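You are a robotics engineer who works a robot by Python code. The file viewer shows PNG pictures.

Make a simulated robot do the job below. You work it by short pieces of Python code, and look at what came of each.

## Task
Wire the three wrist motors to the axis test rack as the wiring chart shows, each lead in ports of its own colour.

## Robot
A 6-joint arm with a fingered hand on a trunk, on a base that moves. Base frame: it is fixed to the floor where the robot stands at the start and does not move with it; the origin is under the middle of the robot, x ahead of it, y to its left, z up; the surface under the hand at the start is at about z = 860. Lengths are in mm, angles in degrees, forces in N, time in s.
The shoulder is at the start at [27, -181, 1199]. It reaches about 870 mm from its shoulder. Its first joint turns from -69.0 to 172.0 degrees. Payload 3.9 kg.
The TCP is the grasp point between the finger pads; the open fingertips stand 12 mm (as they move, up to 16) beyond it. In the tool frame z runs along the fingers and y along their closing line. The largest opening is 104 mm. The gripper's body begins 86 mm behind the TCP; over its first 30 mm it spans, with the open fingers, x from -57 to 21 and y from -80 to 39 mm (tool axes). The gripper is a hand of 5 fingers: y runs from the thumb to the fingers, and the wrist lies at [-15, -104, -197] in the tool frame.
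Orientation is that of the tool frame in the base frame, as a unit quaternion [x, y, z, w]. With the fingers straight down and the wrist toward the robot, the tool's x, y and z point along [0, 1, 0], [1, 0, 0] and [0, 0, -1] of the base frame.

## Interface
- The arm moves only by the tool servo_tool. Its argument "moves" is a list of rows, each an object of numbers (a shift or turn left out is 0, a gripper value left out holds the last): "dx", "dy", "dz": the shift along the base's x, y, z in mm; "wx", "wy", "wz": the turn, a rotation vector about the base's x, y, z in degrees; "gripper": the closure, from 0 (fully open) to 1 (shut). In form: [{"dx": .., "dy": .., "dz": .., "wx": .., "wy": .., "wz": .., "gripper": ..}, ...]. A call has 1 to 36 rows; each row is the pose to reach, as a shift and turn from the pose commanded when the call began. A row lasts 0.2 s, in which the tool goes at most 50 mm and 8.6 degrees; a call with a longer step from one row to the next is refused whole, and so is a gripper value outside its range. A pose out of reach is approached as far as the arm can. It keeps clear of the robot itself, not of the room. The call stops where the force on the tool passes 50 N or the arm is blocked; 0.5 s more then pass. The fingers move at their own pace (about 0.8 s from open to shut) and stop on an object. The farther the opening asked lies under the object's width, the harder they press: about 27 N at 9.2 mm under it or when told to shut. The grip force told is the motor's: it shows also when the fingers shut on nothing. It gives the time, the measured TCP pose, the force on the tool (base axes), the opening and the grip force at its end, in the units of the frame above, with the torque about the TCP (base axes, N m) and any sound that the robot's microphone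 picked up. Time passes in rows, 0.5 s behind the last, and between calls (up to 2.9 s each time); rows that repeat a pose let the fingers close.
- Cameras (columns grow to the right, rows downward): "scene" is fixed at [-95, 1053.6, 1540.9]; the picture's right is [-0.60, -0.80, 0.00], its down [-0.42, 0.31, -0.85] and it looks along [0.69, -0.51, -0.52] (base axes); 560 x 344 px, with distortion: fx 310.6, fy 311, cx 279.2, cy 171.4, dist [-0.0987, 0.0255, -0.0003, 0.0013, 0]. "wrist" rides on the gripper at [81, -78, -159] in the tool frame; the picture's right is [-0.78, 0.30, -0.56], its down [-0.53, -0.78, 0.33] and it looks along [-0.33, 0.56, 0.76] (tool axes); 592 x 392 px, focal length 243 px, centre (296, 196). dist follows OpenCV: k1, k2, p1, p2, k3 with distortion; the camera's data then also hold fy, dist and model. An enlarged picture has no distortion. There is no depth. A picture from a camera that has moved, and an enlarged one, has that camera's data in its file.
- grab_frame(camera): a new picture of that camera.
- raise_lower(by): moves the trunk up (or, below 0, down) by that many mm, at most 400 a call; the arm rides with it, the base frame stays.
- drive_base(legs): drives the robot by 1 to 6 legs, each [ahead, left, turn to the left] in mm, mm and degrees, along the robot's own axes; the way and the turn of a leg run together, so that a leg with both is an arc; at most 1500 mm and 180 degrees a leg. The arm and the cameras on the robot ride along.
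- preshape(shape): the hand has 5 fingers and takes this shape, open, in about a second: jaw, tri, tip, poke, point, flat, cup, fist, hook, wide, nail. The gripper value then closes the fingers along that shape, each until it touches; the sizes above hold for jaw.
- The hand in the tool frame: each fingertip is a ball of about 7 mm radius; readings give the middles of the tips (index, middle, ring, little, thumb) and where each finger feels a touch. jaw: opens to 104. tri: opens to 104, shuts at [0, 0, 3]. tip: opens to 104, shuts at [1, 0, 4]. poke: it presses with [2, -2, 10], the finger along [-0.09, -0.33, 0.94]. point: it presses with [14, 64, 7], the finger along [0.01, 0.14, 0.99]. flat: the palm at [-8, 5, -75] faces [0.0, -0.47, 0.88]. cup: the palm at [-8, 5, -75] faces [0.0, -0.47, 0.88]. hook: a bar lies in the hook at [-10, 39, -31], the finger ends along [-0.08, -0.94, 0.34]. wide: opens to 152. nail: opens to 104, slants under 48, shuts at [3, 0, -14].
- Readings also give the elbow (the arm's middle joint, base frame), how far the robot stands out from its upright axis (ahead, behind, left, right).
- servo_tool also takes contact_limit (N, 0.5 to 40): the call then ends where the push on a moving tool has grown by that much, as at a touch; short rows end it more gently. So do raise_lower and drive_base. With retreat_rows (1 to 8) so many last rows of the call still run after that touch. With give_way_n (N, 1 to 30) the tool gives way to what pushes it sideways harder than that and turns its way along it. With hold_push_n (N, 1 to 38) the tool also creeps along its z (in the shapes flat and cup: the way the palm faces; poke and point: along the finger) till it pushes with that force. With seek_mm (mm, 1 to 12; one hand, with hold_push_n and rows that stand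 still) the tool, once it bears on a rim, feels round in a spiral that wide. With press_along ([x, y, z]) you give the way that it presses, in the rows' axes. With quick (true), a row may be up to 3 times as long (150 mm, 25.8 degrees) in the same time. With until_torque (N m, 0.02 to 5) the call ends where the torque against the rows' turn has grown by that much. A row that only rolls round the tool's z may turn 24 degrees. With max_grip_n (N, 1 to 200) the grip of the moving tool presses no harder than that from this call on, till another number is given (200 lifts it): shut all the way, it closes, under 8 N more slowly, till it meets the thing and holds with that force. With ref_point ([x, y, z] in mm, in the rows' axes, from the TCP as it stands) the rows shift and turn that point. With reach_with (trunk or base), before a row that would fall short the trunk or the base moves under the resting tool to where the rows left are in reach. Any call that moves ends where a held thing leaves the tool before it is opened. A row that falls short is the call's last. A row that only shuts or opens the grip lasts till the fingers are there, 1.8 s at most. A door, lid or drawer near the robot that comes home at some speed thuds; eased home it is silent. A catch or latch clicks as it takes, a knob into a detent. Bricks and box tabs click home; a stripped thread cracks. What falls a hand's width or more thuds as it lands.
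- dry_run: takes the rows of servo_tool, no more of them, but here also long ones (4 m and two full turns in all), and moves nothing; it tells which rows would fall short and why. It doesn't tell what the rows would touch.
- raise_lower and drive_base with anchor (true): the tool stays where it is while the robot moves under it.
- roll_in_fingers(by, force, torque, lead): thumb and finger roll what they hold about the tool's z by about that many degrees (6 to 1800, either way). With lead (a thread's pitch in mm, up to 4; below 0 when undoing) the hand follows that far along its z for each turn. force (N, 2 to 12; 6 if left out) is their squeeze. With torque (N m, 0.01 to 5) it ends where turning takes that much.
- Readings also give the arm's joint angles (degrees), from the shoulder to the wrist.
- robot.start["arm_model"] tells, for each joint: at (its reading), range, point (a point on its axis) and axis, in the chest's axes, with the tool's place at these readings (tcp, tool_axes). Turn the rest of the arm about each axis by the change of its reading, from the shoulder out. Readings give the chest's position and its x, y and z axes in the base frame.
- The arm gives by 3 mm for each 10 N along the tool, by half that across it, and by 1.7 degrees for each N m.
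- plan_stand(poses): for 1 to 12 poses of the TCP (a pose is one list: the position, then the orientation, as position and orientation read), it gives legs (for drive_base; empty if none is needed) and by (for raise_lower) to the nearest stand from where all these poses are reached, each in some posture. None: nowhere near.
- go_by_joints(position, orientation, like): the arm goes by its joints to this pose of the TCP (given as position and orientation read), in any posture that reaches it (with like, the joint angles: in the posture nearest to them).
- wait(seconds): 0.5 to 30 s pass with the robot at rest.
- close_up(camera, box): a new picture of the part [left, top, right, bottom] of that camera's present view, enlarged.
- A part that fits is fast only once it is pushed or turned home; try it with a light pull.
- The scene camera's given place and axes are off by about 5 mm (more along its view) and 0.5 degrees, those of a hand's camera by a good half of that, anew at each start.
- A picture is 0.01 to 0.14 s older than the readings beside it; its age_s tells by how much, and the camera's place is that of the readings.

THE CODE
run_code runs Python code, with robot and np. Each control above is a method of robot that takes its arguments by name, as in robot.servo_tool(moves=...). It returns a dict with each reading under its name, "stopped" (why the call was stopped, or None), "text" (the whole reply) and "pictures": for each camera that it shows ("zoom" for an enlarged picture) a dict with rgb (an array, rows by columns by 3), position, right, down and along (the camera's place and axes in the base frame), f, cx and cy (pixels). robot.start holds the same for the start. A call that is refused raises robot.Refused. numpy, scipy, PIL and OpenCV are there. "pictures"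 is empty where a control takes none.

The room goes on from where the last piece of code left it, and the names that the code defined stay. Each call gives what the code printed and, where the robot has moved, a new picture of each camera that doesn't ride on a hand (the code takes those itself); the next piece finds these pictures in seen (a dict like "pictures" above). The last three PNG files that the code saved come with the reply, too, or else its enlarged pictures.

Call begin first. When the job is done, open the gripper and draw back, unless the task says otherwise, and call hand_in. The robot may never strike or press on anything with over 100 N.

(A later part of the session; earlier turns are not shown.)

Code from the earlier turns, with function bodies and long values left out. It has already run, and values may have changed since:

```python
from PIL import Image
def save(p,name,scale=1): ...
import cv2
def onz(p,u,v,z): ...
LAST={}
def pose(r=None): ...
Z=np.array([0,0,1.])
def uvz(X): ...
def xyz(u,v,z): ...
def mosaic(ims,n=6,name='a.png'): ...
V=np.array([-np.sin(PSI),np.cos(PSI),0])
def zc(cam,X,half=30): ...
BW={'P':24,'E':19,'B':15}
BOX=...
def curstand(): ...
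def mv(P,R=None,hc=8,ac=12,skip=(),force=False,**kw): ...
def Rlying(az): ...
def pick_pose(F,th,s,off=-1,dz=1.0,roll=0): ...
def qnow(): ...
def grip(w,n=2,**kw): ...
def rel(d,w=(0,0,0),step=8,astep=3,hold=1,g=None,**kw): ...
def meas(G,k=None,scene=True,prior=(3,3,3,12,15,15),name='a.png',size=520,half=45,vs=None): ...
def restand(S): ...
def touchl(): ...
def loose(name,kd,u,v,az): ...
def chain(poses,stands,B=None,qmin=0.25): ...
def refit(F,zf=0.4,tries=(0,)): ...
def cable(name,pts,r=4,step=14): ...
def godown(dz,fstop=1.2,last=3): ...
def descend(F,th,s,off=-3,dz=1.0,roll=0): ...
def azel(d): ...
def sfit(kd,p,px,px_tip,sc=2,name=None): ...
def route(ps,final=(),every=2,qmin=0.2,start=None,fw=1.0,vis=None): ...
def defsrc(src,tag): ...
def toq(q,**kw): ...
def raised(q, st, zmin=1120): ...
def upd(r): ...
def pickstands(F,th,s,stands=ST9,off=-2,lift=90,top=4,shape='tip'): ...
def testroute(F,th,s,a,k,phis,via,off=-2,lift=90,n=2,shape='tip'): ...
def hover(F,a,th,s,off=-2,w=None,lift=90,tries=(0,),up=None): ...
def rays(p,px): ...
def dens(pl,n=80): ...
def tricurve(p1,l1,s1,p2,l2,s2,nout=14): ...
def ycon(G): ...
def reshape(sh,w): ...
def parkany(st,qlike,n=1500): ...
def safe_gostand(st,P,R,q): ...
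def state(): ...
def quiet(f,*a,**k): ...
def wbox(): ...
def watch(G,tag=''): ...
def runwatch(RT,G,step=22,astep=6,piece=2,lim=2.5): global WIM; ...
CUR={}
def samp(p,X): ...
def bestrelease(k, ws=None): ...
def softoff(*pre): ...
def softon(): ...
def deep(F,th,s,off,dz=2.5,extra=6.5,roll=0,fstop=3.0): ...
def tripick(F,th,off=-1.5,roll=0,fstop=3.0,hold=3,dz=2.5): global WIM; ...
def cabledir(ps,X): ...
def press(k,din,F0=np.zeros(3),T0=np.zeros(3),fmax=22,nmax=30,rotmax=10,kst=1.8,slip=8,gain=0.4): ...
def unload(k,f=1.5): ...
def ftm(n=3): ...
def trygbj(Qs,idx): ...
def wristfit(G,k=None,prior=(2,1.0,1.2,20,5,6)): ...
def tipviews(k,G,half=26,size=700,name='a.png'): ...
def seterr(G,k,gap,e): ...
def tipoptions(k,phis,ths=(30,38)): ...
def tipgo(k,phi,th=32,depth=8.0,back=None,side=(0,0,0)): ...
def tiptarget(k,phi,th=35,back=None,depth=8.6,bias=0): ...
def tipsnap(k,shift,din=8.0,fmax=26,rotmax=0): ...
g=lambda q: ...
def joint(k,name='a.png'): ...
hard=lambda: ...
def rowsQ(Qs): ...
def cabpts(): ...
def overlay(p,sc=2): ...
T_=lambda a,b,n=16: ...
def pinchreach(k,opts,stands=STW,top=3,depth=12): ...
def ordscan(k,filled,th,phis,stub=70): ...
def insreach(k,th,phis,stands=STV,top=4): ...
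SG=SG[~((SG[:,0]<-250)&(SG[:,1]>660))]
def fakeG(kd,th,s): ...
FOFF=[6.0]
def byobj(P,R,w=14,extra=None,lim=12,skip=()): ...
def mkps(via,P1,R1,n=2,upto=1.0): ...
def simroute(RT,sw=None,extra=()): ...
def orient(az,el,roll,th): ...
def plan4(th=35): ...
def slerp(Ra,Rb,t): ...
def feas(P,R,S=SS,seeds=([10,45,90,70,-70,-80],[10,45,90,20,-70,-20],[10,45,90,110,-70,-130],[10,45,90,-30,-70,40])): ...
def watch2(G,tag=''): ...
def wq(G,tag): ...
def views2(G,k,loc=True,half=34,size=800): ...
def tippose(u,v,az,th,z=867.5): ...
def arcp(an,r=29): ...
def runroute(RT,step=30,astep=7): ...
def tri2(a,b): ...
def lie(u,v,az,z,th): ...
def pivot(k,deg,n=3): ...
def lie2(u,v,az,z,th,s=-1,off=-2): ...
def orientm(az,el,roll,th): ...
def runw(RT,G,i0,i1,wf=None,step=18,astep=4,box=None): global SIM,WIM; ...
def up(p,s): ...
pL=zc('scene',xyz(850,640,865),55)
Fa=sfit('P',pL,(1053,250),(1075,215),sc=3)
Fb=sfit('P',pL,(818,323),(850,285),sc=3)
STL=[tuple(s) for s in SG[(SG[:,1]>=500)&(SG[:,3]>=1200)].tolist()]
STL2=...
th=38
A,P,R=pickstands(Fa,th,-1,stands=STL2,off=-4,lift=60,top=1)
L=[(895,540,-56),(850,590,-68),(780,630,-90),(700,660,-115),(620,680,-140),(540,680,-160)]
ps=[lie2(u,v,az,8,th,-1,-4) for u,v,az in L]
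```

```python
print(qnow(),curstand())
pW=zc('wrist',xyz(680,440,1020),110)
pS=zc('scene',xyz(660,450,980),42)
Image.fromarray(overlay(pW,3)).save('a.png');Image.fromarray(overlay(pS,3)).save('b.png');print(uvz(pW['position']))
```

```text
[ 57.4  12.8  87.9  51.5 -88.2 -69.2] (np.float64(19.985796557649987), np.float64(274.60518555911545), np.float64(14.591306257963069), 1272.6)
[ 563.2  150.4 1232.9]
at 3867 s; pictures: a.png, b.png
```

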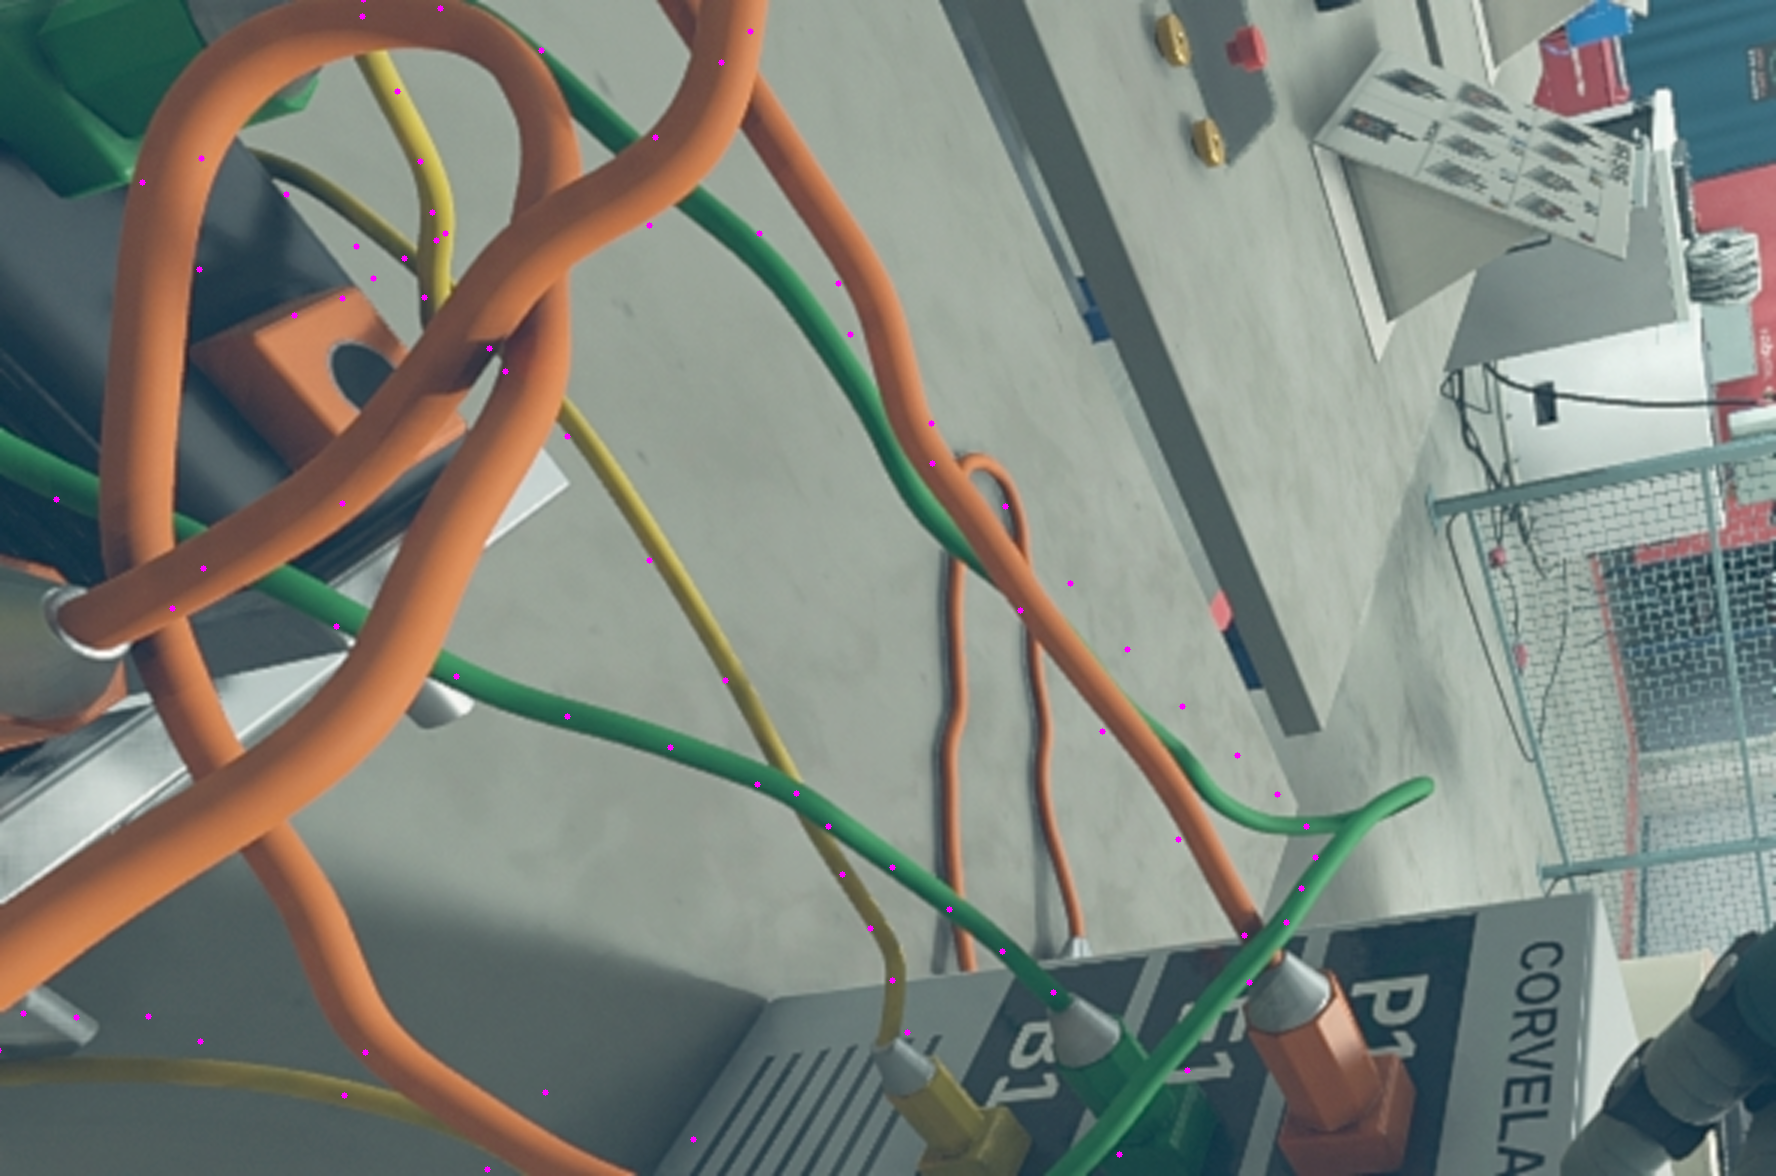

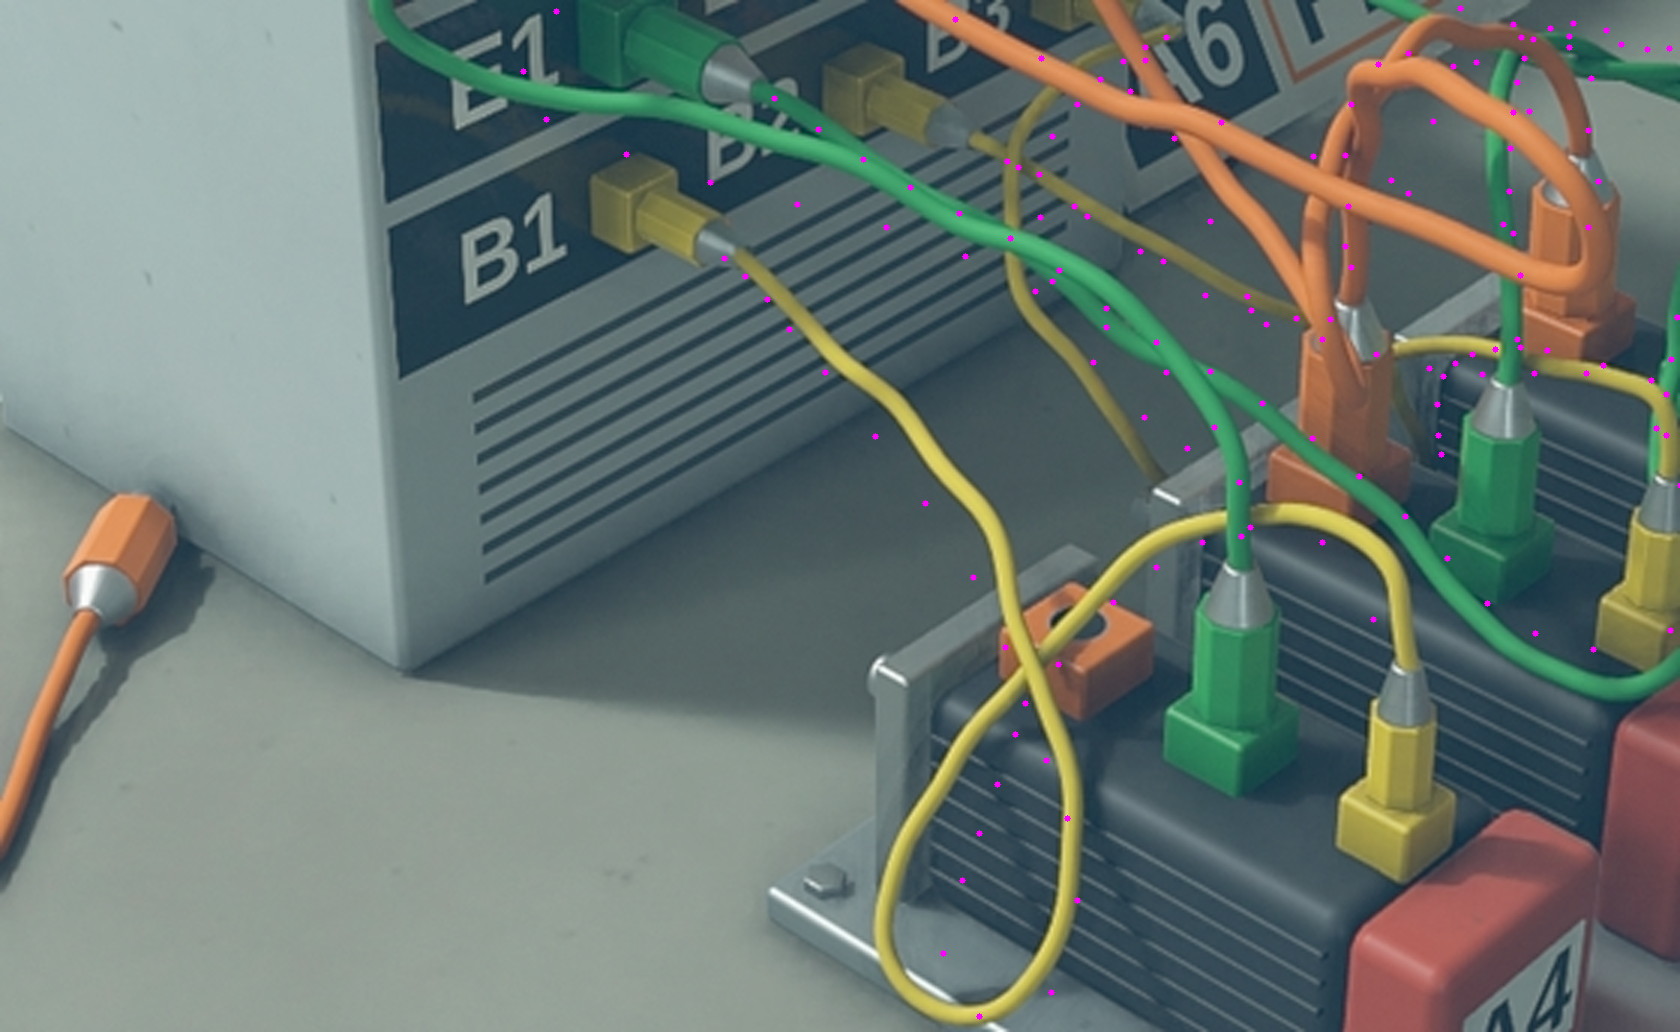

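```python
cp=cabpts();print(cp['A4E'].round().tolist());print(cp['A4B'].round().tolist())
cable('A4X',[(740,470,1075),(765,495,1090),(770,440,1105)],r=14)
th=42;OFF=-4
A,P,R=pickstands(Fa,th,-1,stands=STL2,off=OFF,lift=60,top=8)
for a in A[:8]:
    Ph,qh=highpose(P+V*40,R,a['qs'][0],a['st']);print(a['st'],uvz(Ph),qh.round())
```

```text
[[557.0, 417.0, 1008.0], [559.0, 416.0, 1022.0], [568.0, 416.0, 1035.0], [582.0, 418.0, 1045.0], [600.0, 420.0, 1052.0], [620.0, 424.0, 1056.0], [640.0, 428.0, 1060.0], [662.0, 434.0, 1062.0], [685.0, 442.0, 1064.0], [708.0, 451.0, 1064.0], [731.0, 459.0, 1068.0], [754.0, 466.0, 1072.0], [766.0, 462.0, 1081.0], [769.0, 448.0, 1092.0], [767.0, 430.0, 1099.0], [761.0, 409.0, 1102.0], [755.0, 388.0, 1105.0], [754.0, 366.0, 1101.0], [756.0, 342.0, 1090.0], [759.0, 321.0, 1078.0], [762.0, 304.0, 1066.0], [764.0, 286.0, 1052.0]]
[[772.0, 384.0, 988.0], [758.0, 389.0, 990.0], [744.0, 395.0, 990.0], [730.0, 400.0, 989.0], [709.0, 408.0, 986.0], [682.0, 416.0, 982.0], [654.0, 426.0, 977.0], [628.0, 436.0, 970.0], [610.0, 443.0, 961.0], [600.0, 448.0, 951.0], [588.0, 452.0, 941.0], [578.0, 456.0, 930.0], [568.0, 462.0, 912.0], [570.0, 470.0, 886.0], [587.0, 478.0, 872.0], [600.0, 478.0, 886.0], [599.0, 472.0, 908.0], [596.0, 469.0, 922.0], [594.0, 465.0, 937.0], [592.0, 460.0, 952.0], [590.0, 446.0, 968.0], [585.0, 432.0, 982.0], [577.0, 424.0, 992.0], [567.0, 419.0, 1002.0], [555.0, 416.0, 1011.0], [535.0, 413.0, 1014.0], [518.0, 414.0, 1000.0]]
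th 42 s -1 (13.8, 'rack', 8) 0
at 3867 s; pictures: none, as the robot has not moved
```

```python
for az,th in ((60,10),(90,5),(120,5)):
    pp=[tippose(790,738,az,th,872.3),tippose(755,783,az,th,872.3),tippose(640,850,az,th,872.3)]
    A=chain([(pp[0][0]+Z*120,pp[0][1])]+pp+[(pp[2][0]+Z*120,pp[2][1])],[s for s in STL if s[1]>=650 and s[3]>=1270])
    print(az,th,len(A),[(a['st'],round(float(a['qual']),2),a['qs'][1].round().astype(int).tolist()) for a in A[:5]])
Fx=dict(kd='P',c=xyz(830,595,872),R=Rlying(-48))
for th in (0,12,25):
    A,P,R=pickstands(Fx,th,-1,stands=STL2,off=-4,lift=60,top=3);print(byobj(P,R,w=34,lim=50,skip=('table',)))
```

```text
60 10 0 []
90 5 1 [((-40.0, 800.0, 42.0, 1270.0), 0.25, [44, 33, 42, 15, -54, 22])]
120 5 4 [((20.0, 800.0, 42.0, 1270.0), 1.04, [28, 42, 65, 45, -61, -5]), ((20.0, 800.0, 42.0, 1340.0), 0.73, [32, 37, 48, 45, -51, -15]), ((80.0, 800.0, 42.0, 1270.0), 0.4, [9, 49, 86, 46, -59, 11]), ((80.0, 800.0, 42.0, 1340.0), 0.31, [12, 40, 74, 43, -53, 2])]
th 0 s -1 (-18.7, 'CA4X_1', 47) 0
{'rack': (35.9, 'rack', 47), 'CA4E': (11.2, 'CA4E_11', 47), 'CA4X': (-18.7, 'CA4X_1', 47)}
th 12 s -1 (8.0, 'CA4X_1', 47) 0
{'CA4E': (39.6, 'CA4E_11', 47), 'CA4X': (8.0, 'CA4X_1', 47)}
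th 25 s -1 (42.3, 'CA4X_1', 47) 106
    (20.0, 575.0, 30.0, 1200.0) 0.73 [55.0, 10.0, 50.0, -3.0, -59.0, -25.0]
    (20.0, 575.0, 42.0, 1270.0) 0.73 [40.0, 23.0, 53.0, 4.0, -52.0, -18.0]
    (50.0, 610.0, 20.0, 1235.0) 0.74 [54.0, 0.0, 45.0, -6.0, -53.0, -29.0]
{'CA4X': (42.3, 'CA4X_1', 47)}
at 3867 s; pictures: none, as the robot has not moved
```

```python
az,th=120,5
pp=[tippose(790,738,az,th,872.3),tippose(755,783,az,th,872.3),tippose(630,870,az,th,872.3)]
A=chain([(pp[0][0]+Z*120,pp[0][1])]+pp+[(pp[2][0]+Z*120,pp[2][1])],[(20.,800.,42.,1270.),(0.,800.,42.,1270.),(20.,770.,42.,1270.)]);print([(a['st'],round(float(a['qual']),2)) for a in A])
a=A[0];loose('o1a','P',920,503,-54);loose('o1b','P',950,597,-58)
grip(0,4,max_grip_n=8);print(state())
travel(a['st'],pp[0][0]+Z*120,pp[0][1],a['qs'][0])
pw=robot.grab_frame(camera='wrist')['pictures']['wrist'];save(pw,'a.png',2);print(uvz(LAST['force']),LAST['stopped'])
```

```text
[((0.0, 800.0, 42.0, 1270.0), 0.93), ((20.0, 800.0, 42.0, 1270.0), 0.82)]
gf 8.1 w 0.1 I [2.  3.  3.3] M [ -7.9  -3.3 -51.2] T [-1.  -6.6  3.6]
stand [   2.6  792.7   42.  1270.9]
path n 9 bad 0 hand 247 arm 209 self 146 sv 0.19 uvz [ 585.  737. 1236.] [ 790.  981. 1418.] q [  78.   40.   57.   28. -102.   -9.]
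at [   3.  793.   42. 1272.] [ 38.9  45.3  69.2  43.8 -75.3  -2.1]
[ 0.3  0.3 -0.4] None
at 3883 s; pictures: scene, a.png
```

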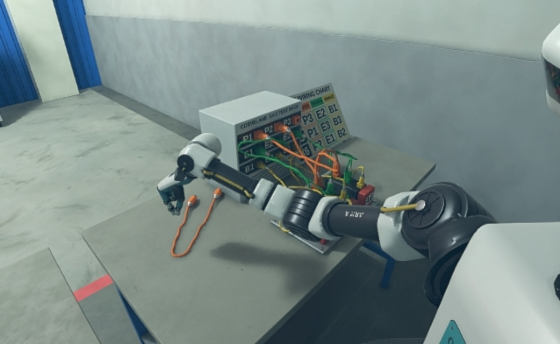

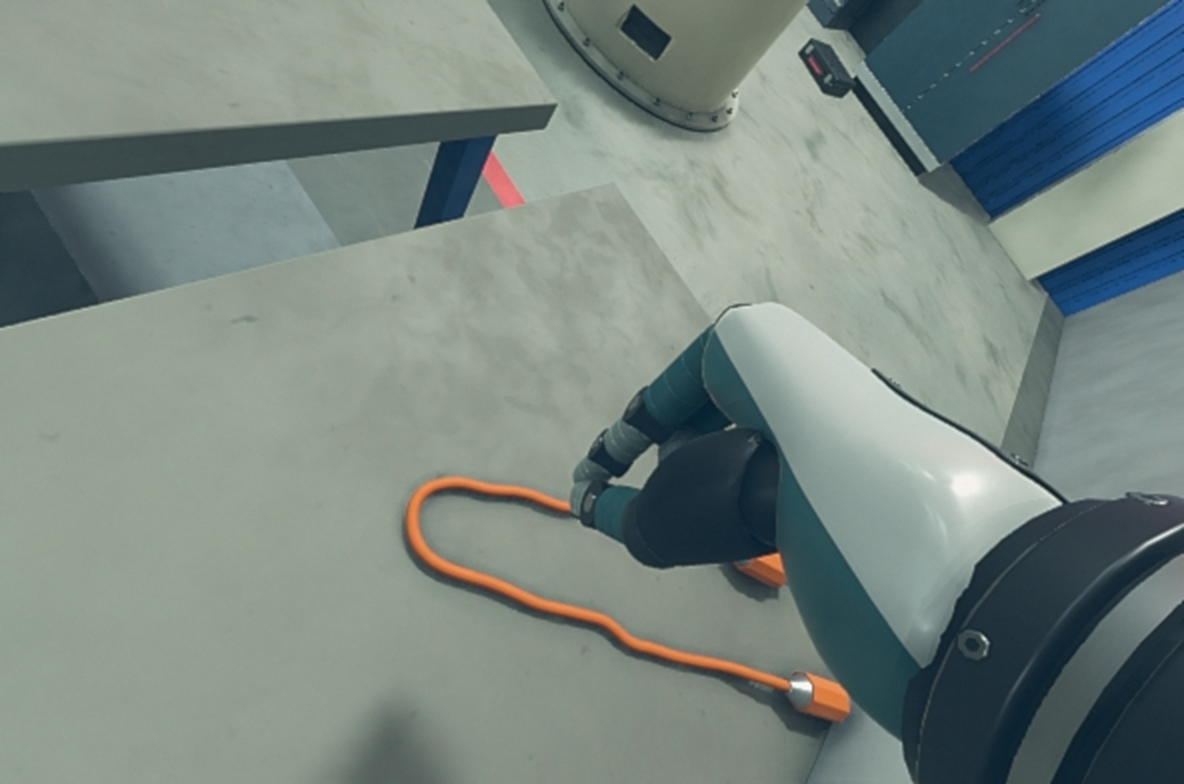

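```python
print([uvz(onz(pw,x/2,y/2,864)).round().tolist() for x,y in ((412,520),(470,482),(470,575))])
P0,R0_=pp[0];mv(P0+Z*18,R0_,hc=2,step=20,skip=('table',))
left=godown(22,fstop=1.2,last=9);z0=pose()[0][2];print(left,z0,LAST['mean force'],P0[2])
rel([0,0,0.8],hold=1);dz=pose()[0][2]-P0[2]
for i in (1,2):
    r=mv(pp[i][0]+Z*dz,pp[i][1],hc=-6,step=8,skip=('table',),contact_limit=4);print(r['stopped'],uvz(LAST['force']),uvz(pose()[0]))
    if r['stopped']: break
p=robot.close_up(camera='scene',box=[100,170,280,290])['pictures']['zoom'];pw=robot.grab_frame(camera='wrist')['pictures']['wrist'];mosaic([cv2.resize(pw['rgb'],(900,596)),cv2.resize(p['rgb'],(970,596))],name='a.png')
```

```text
[[760.0, 767.0, 864.0], [800.0, 767.0, 864.0], [770.0, 722.0, 864.0]]
0 877.2 [0.16, 0.13, 0.01] 876.2412009209932
None [ 0.  -0.5 -0.1] [755.4 781.7 878. ]
None [ 0.9 -0.3  0.2] [630.  868.1 877.4]
at 3905 s; pictures: scene, a.png
```

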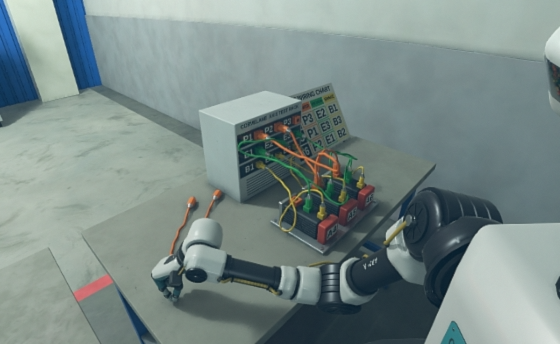

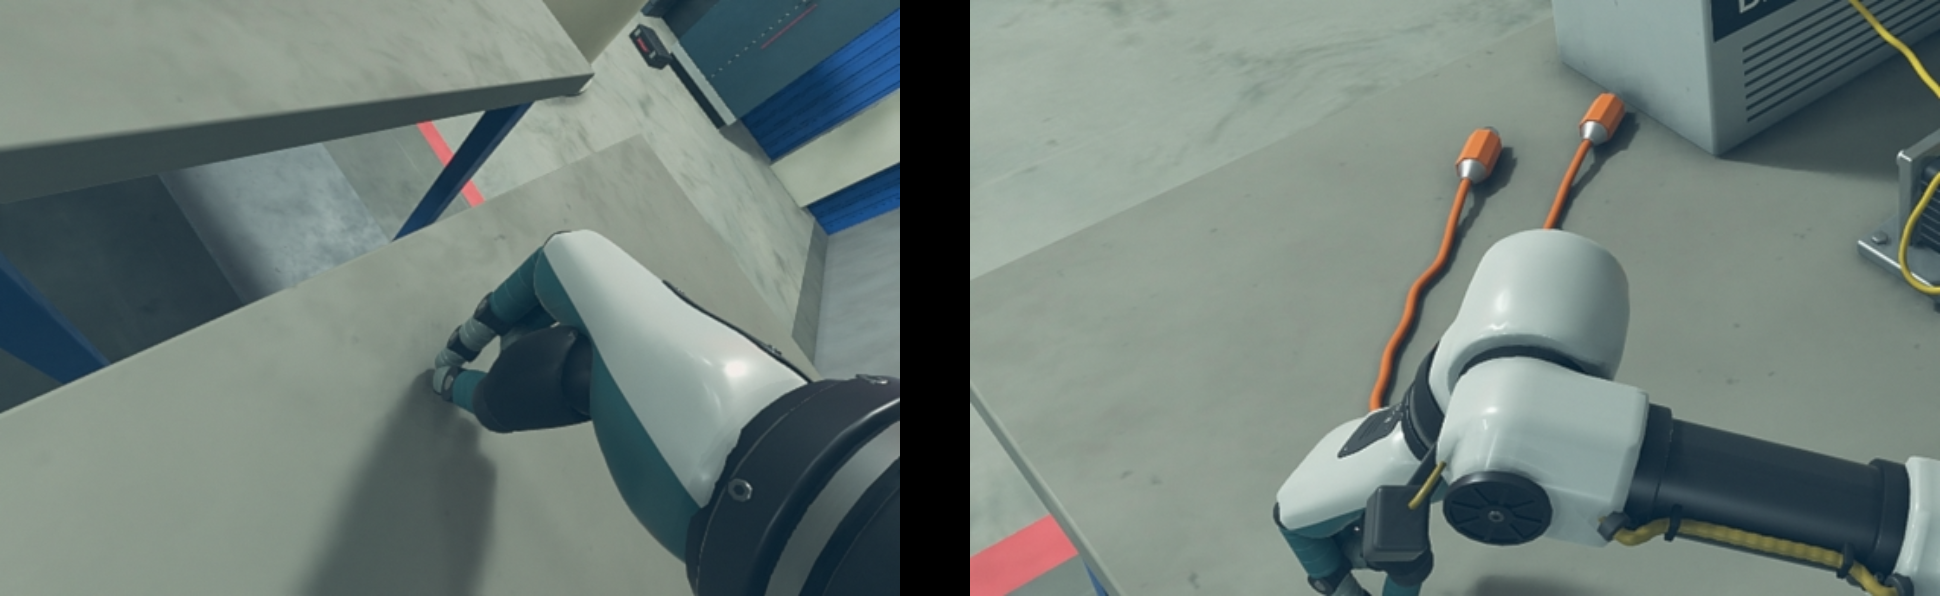

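```python
rel([0,0,25],step=10,hold=1);mv(P0+Z*22,R0_,hc=2,step=25,skip=('table',))
pw=robot.grab_frame(camera='wrist')['pictures']['wrist'];save(pw,'a.png',2)
print(uvz(pose()[0]))
```

```text
[792.6 735.2 894.8]
at 3908 s; pictures: scene, a.png
```

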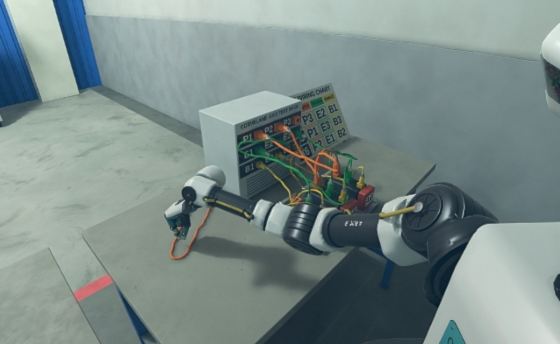

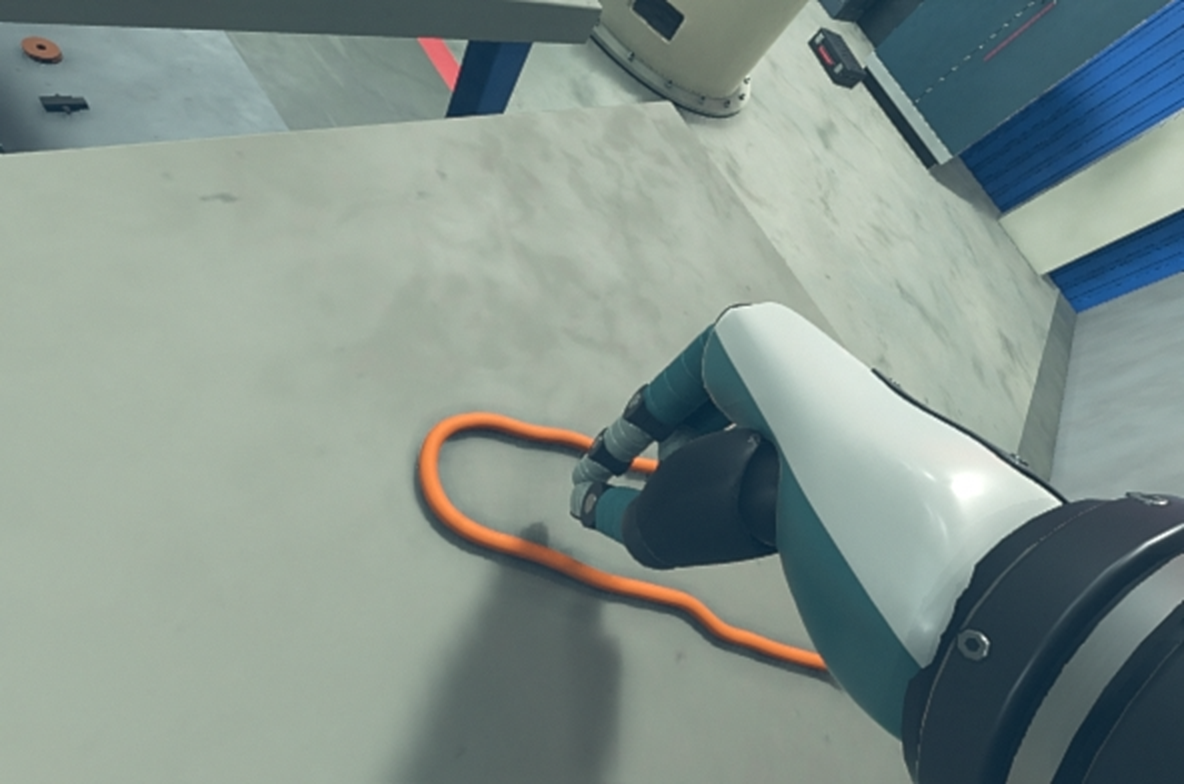

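```python
left=godown(28,fstop=1.0,last=11);z0=pose()[0][2];print(left,z0,LAST['mean force'],touchl())
rel([0,0,0.5],hold=1);zz=pose()[0][2]
tg=[xyz(755,783,zz),xyz(715,812,zz),xyz(675,840,zz),xyz(635,868,zz)];ims=[]
for T_ in tg:
    d_=T_-pose()[0];d_[2]=0
    r=rel(d_,step=6,hold=2,contact_limit=4);print(r['stopped'],uvz(LAST['force']),uvz(pose()[0]),touchl())
    ims.append(robot.grab_frame(camera='wrist')['pictures']['wrist']['rgb'])
    if r['stopped']: break
    dzz=zz-pose()[0][2]
    if abs(dzz)>0.6 and LAST['force'][2]<1: rel([0,0,dzz],hold=1)
mosaic(ims,n=2,name='a.png')
```

```text
2 871.1 [0.28, 0.13, 1.24] []
None [-0.5 -0.8  1.8] [754.2 784.2 872.1] []
None [-0.9  0.6  0.8] [716.  811.9 872.7] []
None [ 2.  -0.5  4.3] [675.  838.2 872. ] []
None [0.9 0.3 2.1] [631.7 870.  873.6] []
at 3930 s; pictures: scene, a.png
```

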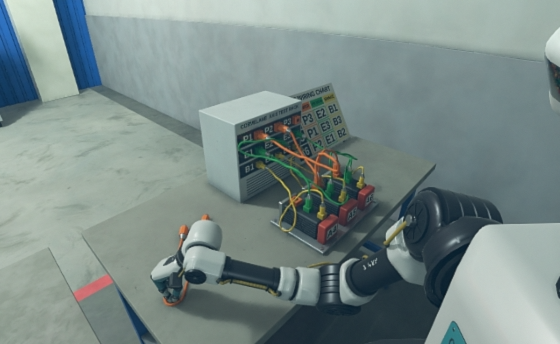

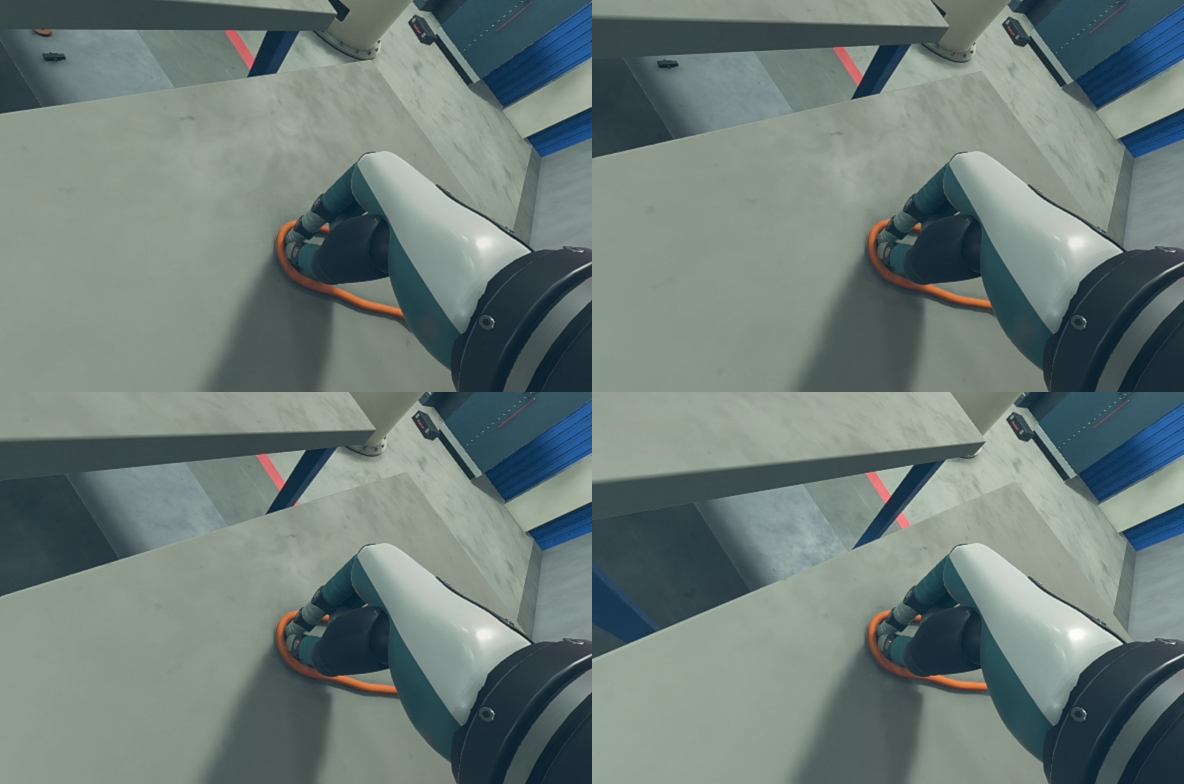

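```python
rel(xyz(6,-6,2),step=4,hold=1);rel([0,0,25],step=8,hold=1)
for k_ in [k_ for k_ in BOX if k_.startswith('Lo1')]: BOX.pop(k_)
mv(pose()[0]+xyz(20,-10,150),step=25,hc=0)
pL=zc('scene',xyz(730,720,865),55);pw=robot.grab_frame(camera='wrist')['pictures']['wrist'];save(pL,'a.png',2);save(pw,'b.png',2);print(qnow())
```

```text
[ 30.8  34.5 105.7  31.  -95.8  20.6]
at 3936 s; pictures: scene, a.png, b.png
```

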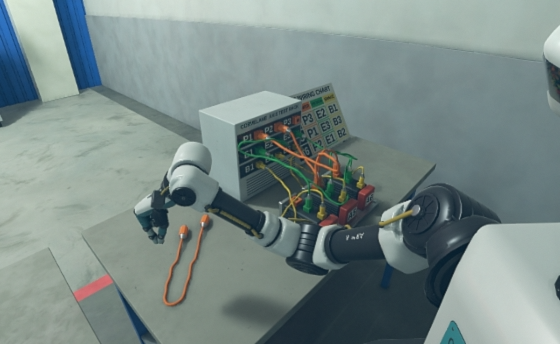

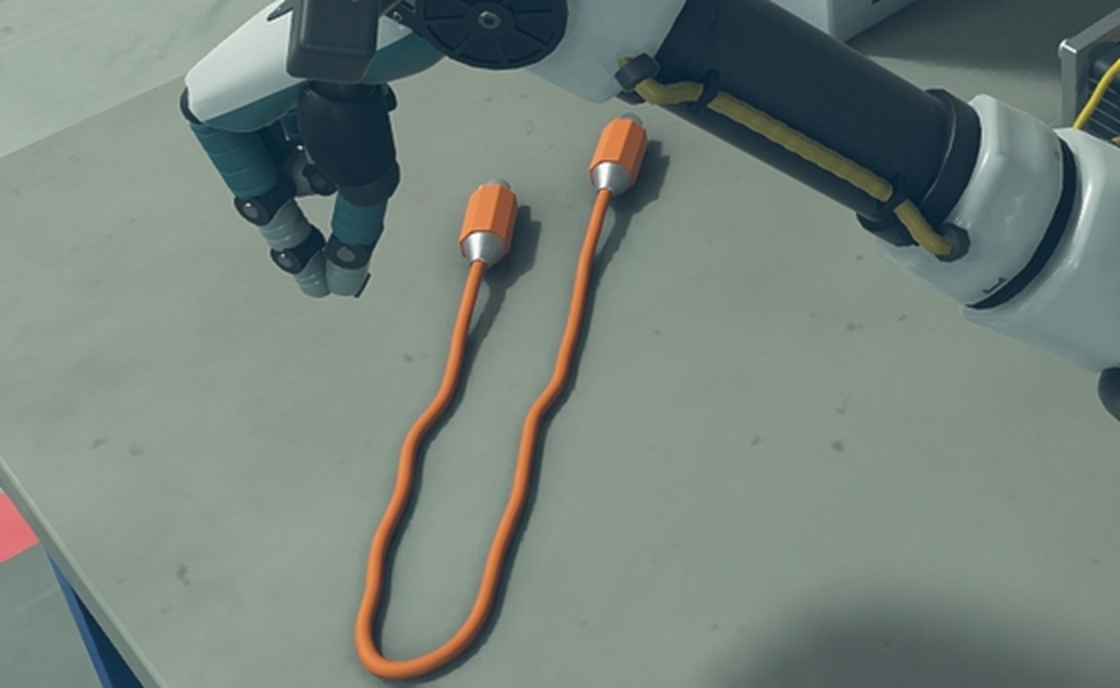

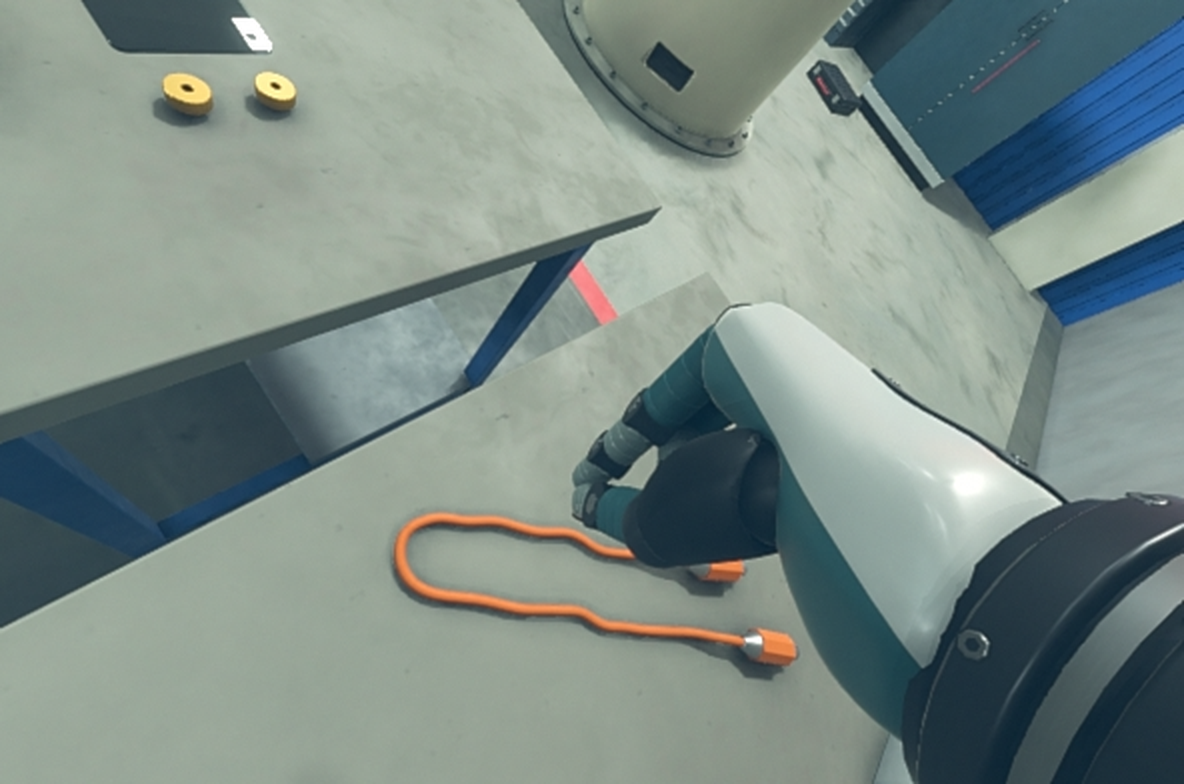

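```python
Fa=sfit('P',pL,(620,152),(632,120));Fb=sfit('P',pL,(489,218),(495,185));mosaic(Fa['ims']+Fb['ims'],name='a.png')
ub,vb,_=uvz(Fb['c']);loose('o1b','P',ub,vb,azel(Fb['R'][:,0])[0])
def paths(th):
    L=[(770,590,-75),(700,590,-105),(620,610,-135),(550,640,-160),(520,680,-180)]
    return [lie2(u,v,az,7,th,-1,-3) for u,v,az in L]
for th in (12,0):
    A,P,R=pickstands(Fa,th,-1,stands=[s for s in STL2 if s[1]>=640],off=-3,lift=60,top=3);print(byobj(P,R,w=36,lim=40,skip=('table',)))
    ps=paths(th);print([byobj(p_,r_,w=17,lim=25,skip=('table',)) for p_,r_ in ps])
    for a in A[:2]: RT=route(ps,every=1,start=(np.array(a['st'],float),a['qs'][1],(P,R)))
```

```text
plug [821.9 631.  872.3] (-47.8, -0.8) off [0. 0. 0.] cost 9
plug [825.7 711.8 872.3] (-40.6, -0.8) off [0. 0. 0.] cost 8
th 12 s -1 (20.1, 'Lo1b2', 2) 78
    (20.0, 800.0, 42.0, 1270.0) 0.62 [25.0, 50.0, 59.0, 50.0, -54.0, -29.0]
    (20.0, 800.0, 30.0, 1270.0) 0.63 [50.0, 31.0, 39.0, 35.0, -56.0, -44.0]
    (20.0, 800.0, 42.0, 1340.0) 0.63 [34.0, 43.0, 38.0, 50.0, -46.0, -44.0]
{'Lo1b1': (30.0, 'Lo1b1', 4), 'Lo1b2': (20.8, 'Lo1b2', 2)}
[{}, {}, {}, {}, {}]
route 0.32 path 0.30 final 0.30 [(2, [-40.0, 800.0, 42.0, 1340.0]), (3, [-110.0, 725.0, 42.0, 1340.0])] [  43.   15.   36.  -16. -107.  113.]
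route 0.32 path 0.30 final 0.30 [(2, [-40.0, 800.0, 42.0, 1340.0]), (3, [-110.0, 725.0, 42.0, 1340.0])] [  43.   15.   36.  -16. -107.  113.]
th 0 s -1 (14.0, 'CA4X_1', 47) 0
{'CA4X': (14.0, 'CA4X_1', 47), 'Lo1b1': (35.1, 'Lo1b1', 2), 'Lo1b2': (22.8, 'Lo1b2', 2)}
[{}, {}, {}, {}, {}]
at 3939 s; pictures: a.png
```

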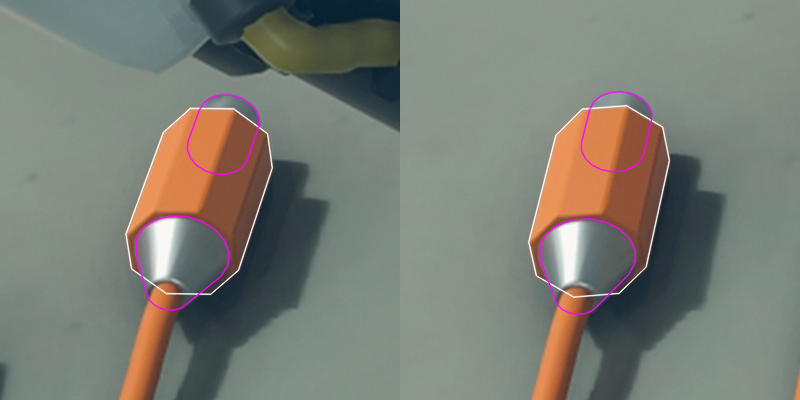

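```python
th0=12;OFF=-3;P,R=pick_pose(Fa,th0,-1,off=OFF)
grip(BW['P']+14,max_grip_n=200)
quiet(restand,np.array([18,800,42,1270.]));print(curstand())
mv(P+Z*90,R,step=25,hc=5);mv(P+Z*(BW['P']+7),R,hc=1,ac=5,skip=('table',));upd(robot.wait(seconds=0.5))
F2=refit(Fa);pw=robot.grab_frame(camera='wrist')['pictures']['wrist'];mosaic(F2['ims']+[pw['rgb']],name='a.png');print(qnow())
```

```text
(np.float64(16.354327698615606), np.float64(802.3029327913032), np.float64(41.891306257963066), 1272.0)
refit [822.5 629.4 872. ] (-47.4, -1.0) d [ 1.5 -0.7 -0.3 -1.8  0.9  0.4] cost 13
[ 25.8  51.9  62.9  50.3 -58.1 -26.8]
at 3949 s; pictures: scene, a.png
```

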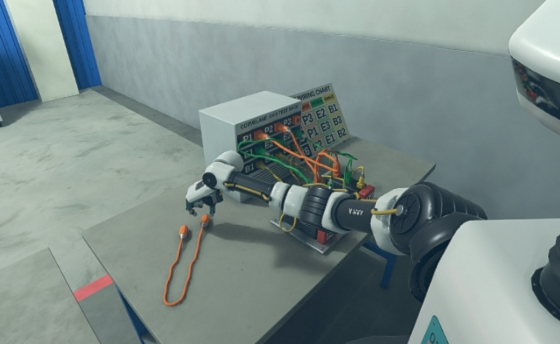

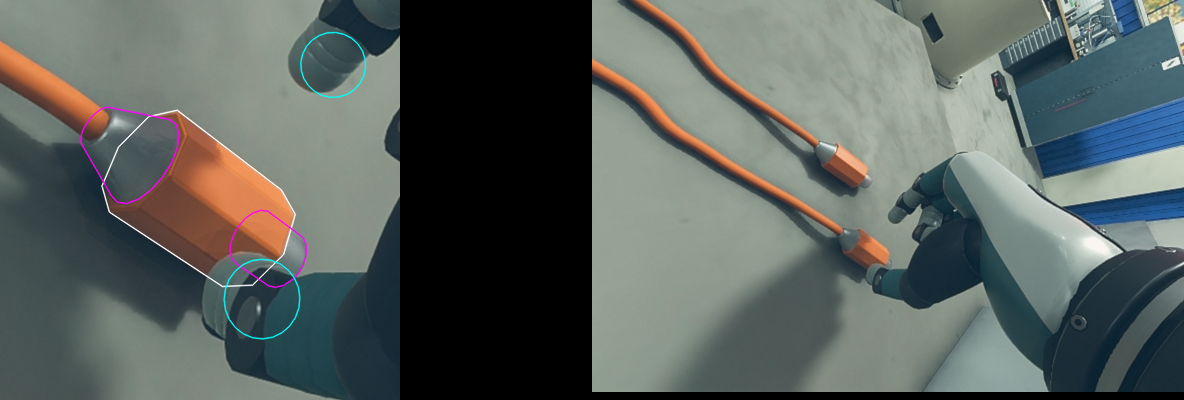

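```python
grip(BW['P']+9,3)
descend(F2,th0,-1,off=OFF,dz=-1.0);upd(robot.servo_tool(moves=[{'gripper':1}]*4,max_grip_n=16));upd(robot.wait(seconds=1.0));print(state(),touchl());rel([0,0,6],hold=2,step=5)
G=meas(F2,None,scene=False,size=400);WIM=[];G=watch(G,'pick');CUR['G']=G;print(state(),touchl())
ps=paths(12);RT=route(ps,every=1);simroute(RT)
```

```text
down: z 873.9 (aim 874.4) left 0.0 F [ 0.2 -0.  -0.2] 
gf 15.6 w 20.5 I [ 0.1 16.7  4. ] M [ -7.7  -3.  -58.3] T [ -0.2 -16.3   2.6] ['touch: [[-0.2, 13.0, 3.1], -, -, -, [0.3, -10.6, 2.5]]']
in hand c [-4.3 -0.7  2. ] theta 11.3 side -0.8 | sd [0.8 0.8 1.2 2.  0.9 0.7] cost 24
  pick ct [-5.3  0.2  3.8] th 11 side -1 beyond [-1.2  0.2] gf 16 F [ 0.9 -1.  -0.8] cost 23
gf 15.8 w 20.5 I [ 0.1 16.7  4. ] M [ -7.7  -3.  -58.3] T [ -0.2 -16.3   2.6] ['touch: [[-0.2, 12.9, 3.0], -, -, -, [0.6, -10.5, 2.7]]']
route 0.33 path 0.30 final 0.30 [(2, [-40.0, 800.0, 42.0, 1340.0]), (3, [-110.0, 725.0, 42.0, 1340.0])] [  43.   15.   36.  -16. -107.  113.]
 p0 arm (33.6, 'CA4X_1', 16) sv 0.20 mg 37 self 173 [  3.  56.  79.  32. -55.  22.]
 p1 arm (57.7, 'CA4X_1', 19) sv 0.22 mg 37 self 176 [ -4.  54.  93.  15. -78.  61.]
sw2 arm (92.1, 'CA5P_8', 6) sv 0.23 mg 38 self 110 [ 15.  39.  62.   3. -64.  46.]
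 p2 arm (118.6, 'CA4X_1', 19) sv 0.28 mg 25 self 79 [ 12.  33.  73.  -6. -90.  75.]
sw3 arm (130.6, 'table', 19) sv 0.18 mg 15 self 47 [ 39.  24.  37. -21. -78.  72.]
 p3 arm (130.6, 'table', 19) sv 0.18 mg 15 self 23 [ 36.  19.  45. -20. -99.  94.]
 p4 arm (130.8, 'table', 19) sv 0.17 mg 8 self 23 [  43.   15.   36.  -16. -107.  113.]
at 3959 s; pictures: scene, a.png
```

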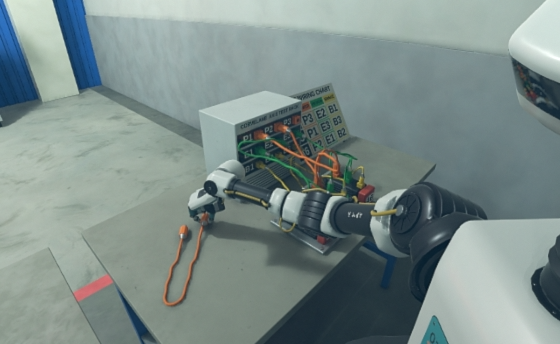

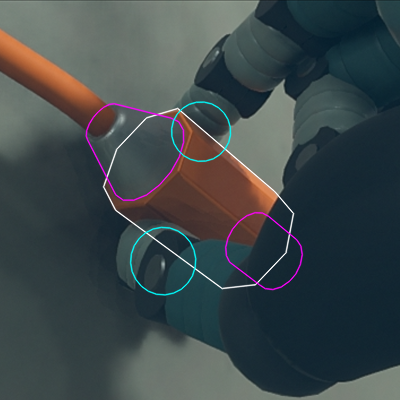

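```python
L=[(770,590,-75,12,7),(700,590,-105,12,7),(620,610,-135,8,8),(550,640,-160,2,10),(520,680,-180,0,11)]
ps=[lie2(u,v,az,z,th,-1,-3) for u,v,az,th,z in L];RT=route(ps,every=1);simroute(RT)
G=runw(RT,G,0,3,wf=wq,step=16,astep=5,box=[130,190,330,330])
```

```text
route 0.39 path 0.34 final 0.55 [(2, [-40.0, 800.0, 15.0, 1200.0]), (3, [-110.0, 650.0, 30.0, 1270.0]), (4, [-110.0, 800.0, 15.0, 1270.0])] [  51.   -6.   40.  -39. -101.  106.]
 p0 arm (33.6, 'CA4X_1', 16) sv 0.20 mg 37 self 173 [  3.  56.  79.  32. -55.  22.]
 p1 arm (57.7, 'CA4X_1', 19) sv 0.22 mg 37 self 176 [ -4.  54.  93.  15. -78.  61.]
sw2 arm (77.4, 'table', 7) sv 0.26 mg 31 self 37 [ 53.   8.  55. -19. -74.  21.]
 p2 arm (70.5, 'table', 9) sv 0.30 mg 21 self 37 [ 45.   3.  69. -33. -94.  49.]
sw3 arm (75.4, 'table', 9) sv 0.15 mg 6 self 38 [ 56.   6.  28. -35. -79.  73.]
 p3 arm (132.4, 'table', 19) sv 0.15 mg 6 self 53 [ 48.   0.  46. -36. -99.  96.]
sw4 arm (134.3, 'table', 19) sv 0.26 mg 16 self 48 [ 48.  -1.  45. -38. -90.  85.]
 p4 arm (134.3, 'table', 19) sv 0.23 mg 14 self 55 [  51.   -6.   40.  -39. -101.  106.]
follow: hand 8 arm 31 self 173 sv 0.20 mg 37
   0 gf 15.7 w 20.8 I [ 0.1 16.7  4. ] M [ -7.7  -3.  -58.3] T [ -1.1 -15.8   2.2] ['touch: [[-0.3, 12.6, 3.8], -, -, -, [-0.7, -10.5, 2.2]]'] [-0.6  1.  -0.4]
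follow: hand 8 arm 59 self 171 sv 0.22 mg 36
   1 gf 16.4 w 20.5 I [ 0.5 16.4  4.3] M [ -7.7  -3.  -58.3] T [  0.4 -16.8   1.8] ['touch: [[0.6, 12.8, 4.2], -, -, -, [-0.7, -12.0, 2.9]]'] [-0.2  1.2 -0.1]
follow: hand 9 arm 72 self 38 sv 0.30 mg 21
   2 gf 15.9 w 20.4 I [ 0.5 16.4  4.3] M [ -7.7  -3.  -58.3] T [ -0.3 -16.4   3.8] ['touch: [[1.0, 12.4, 3.9], -, -, -, [0.6, -12.6, 2.9]]'] [-0.3 -0.3  0.2]
at 3977 s; pictures: scene, c.png, b.png
```

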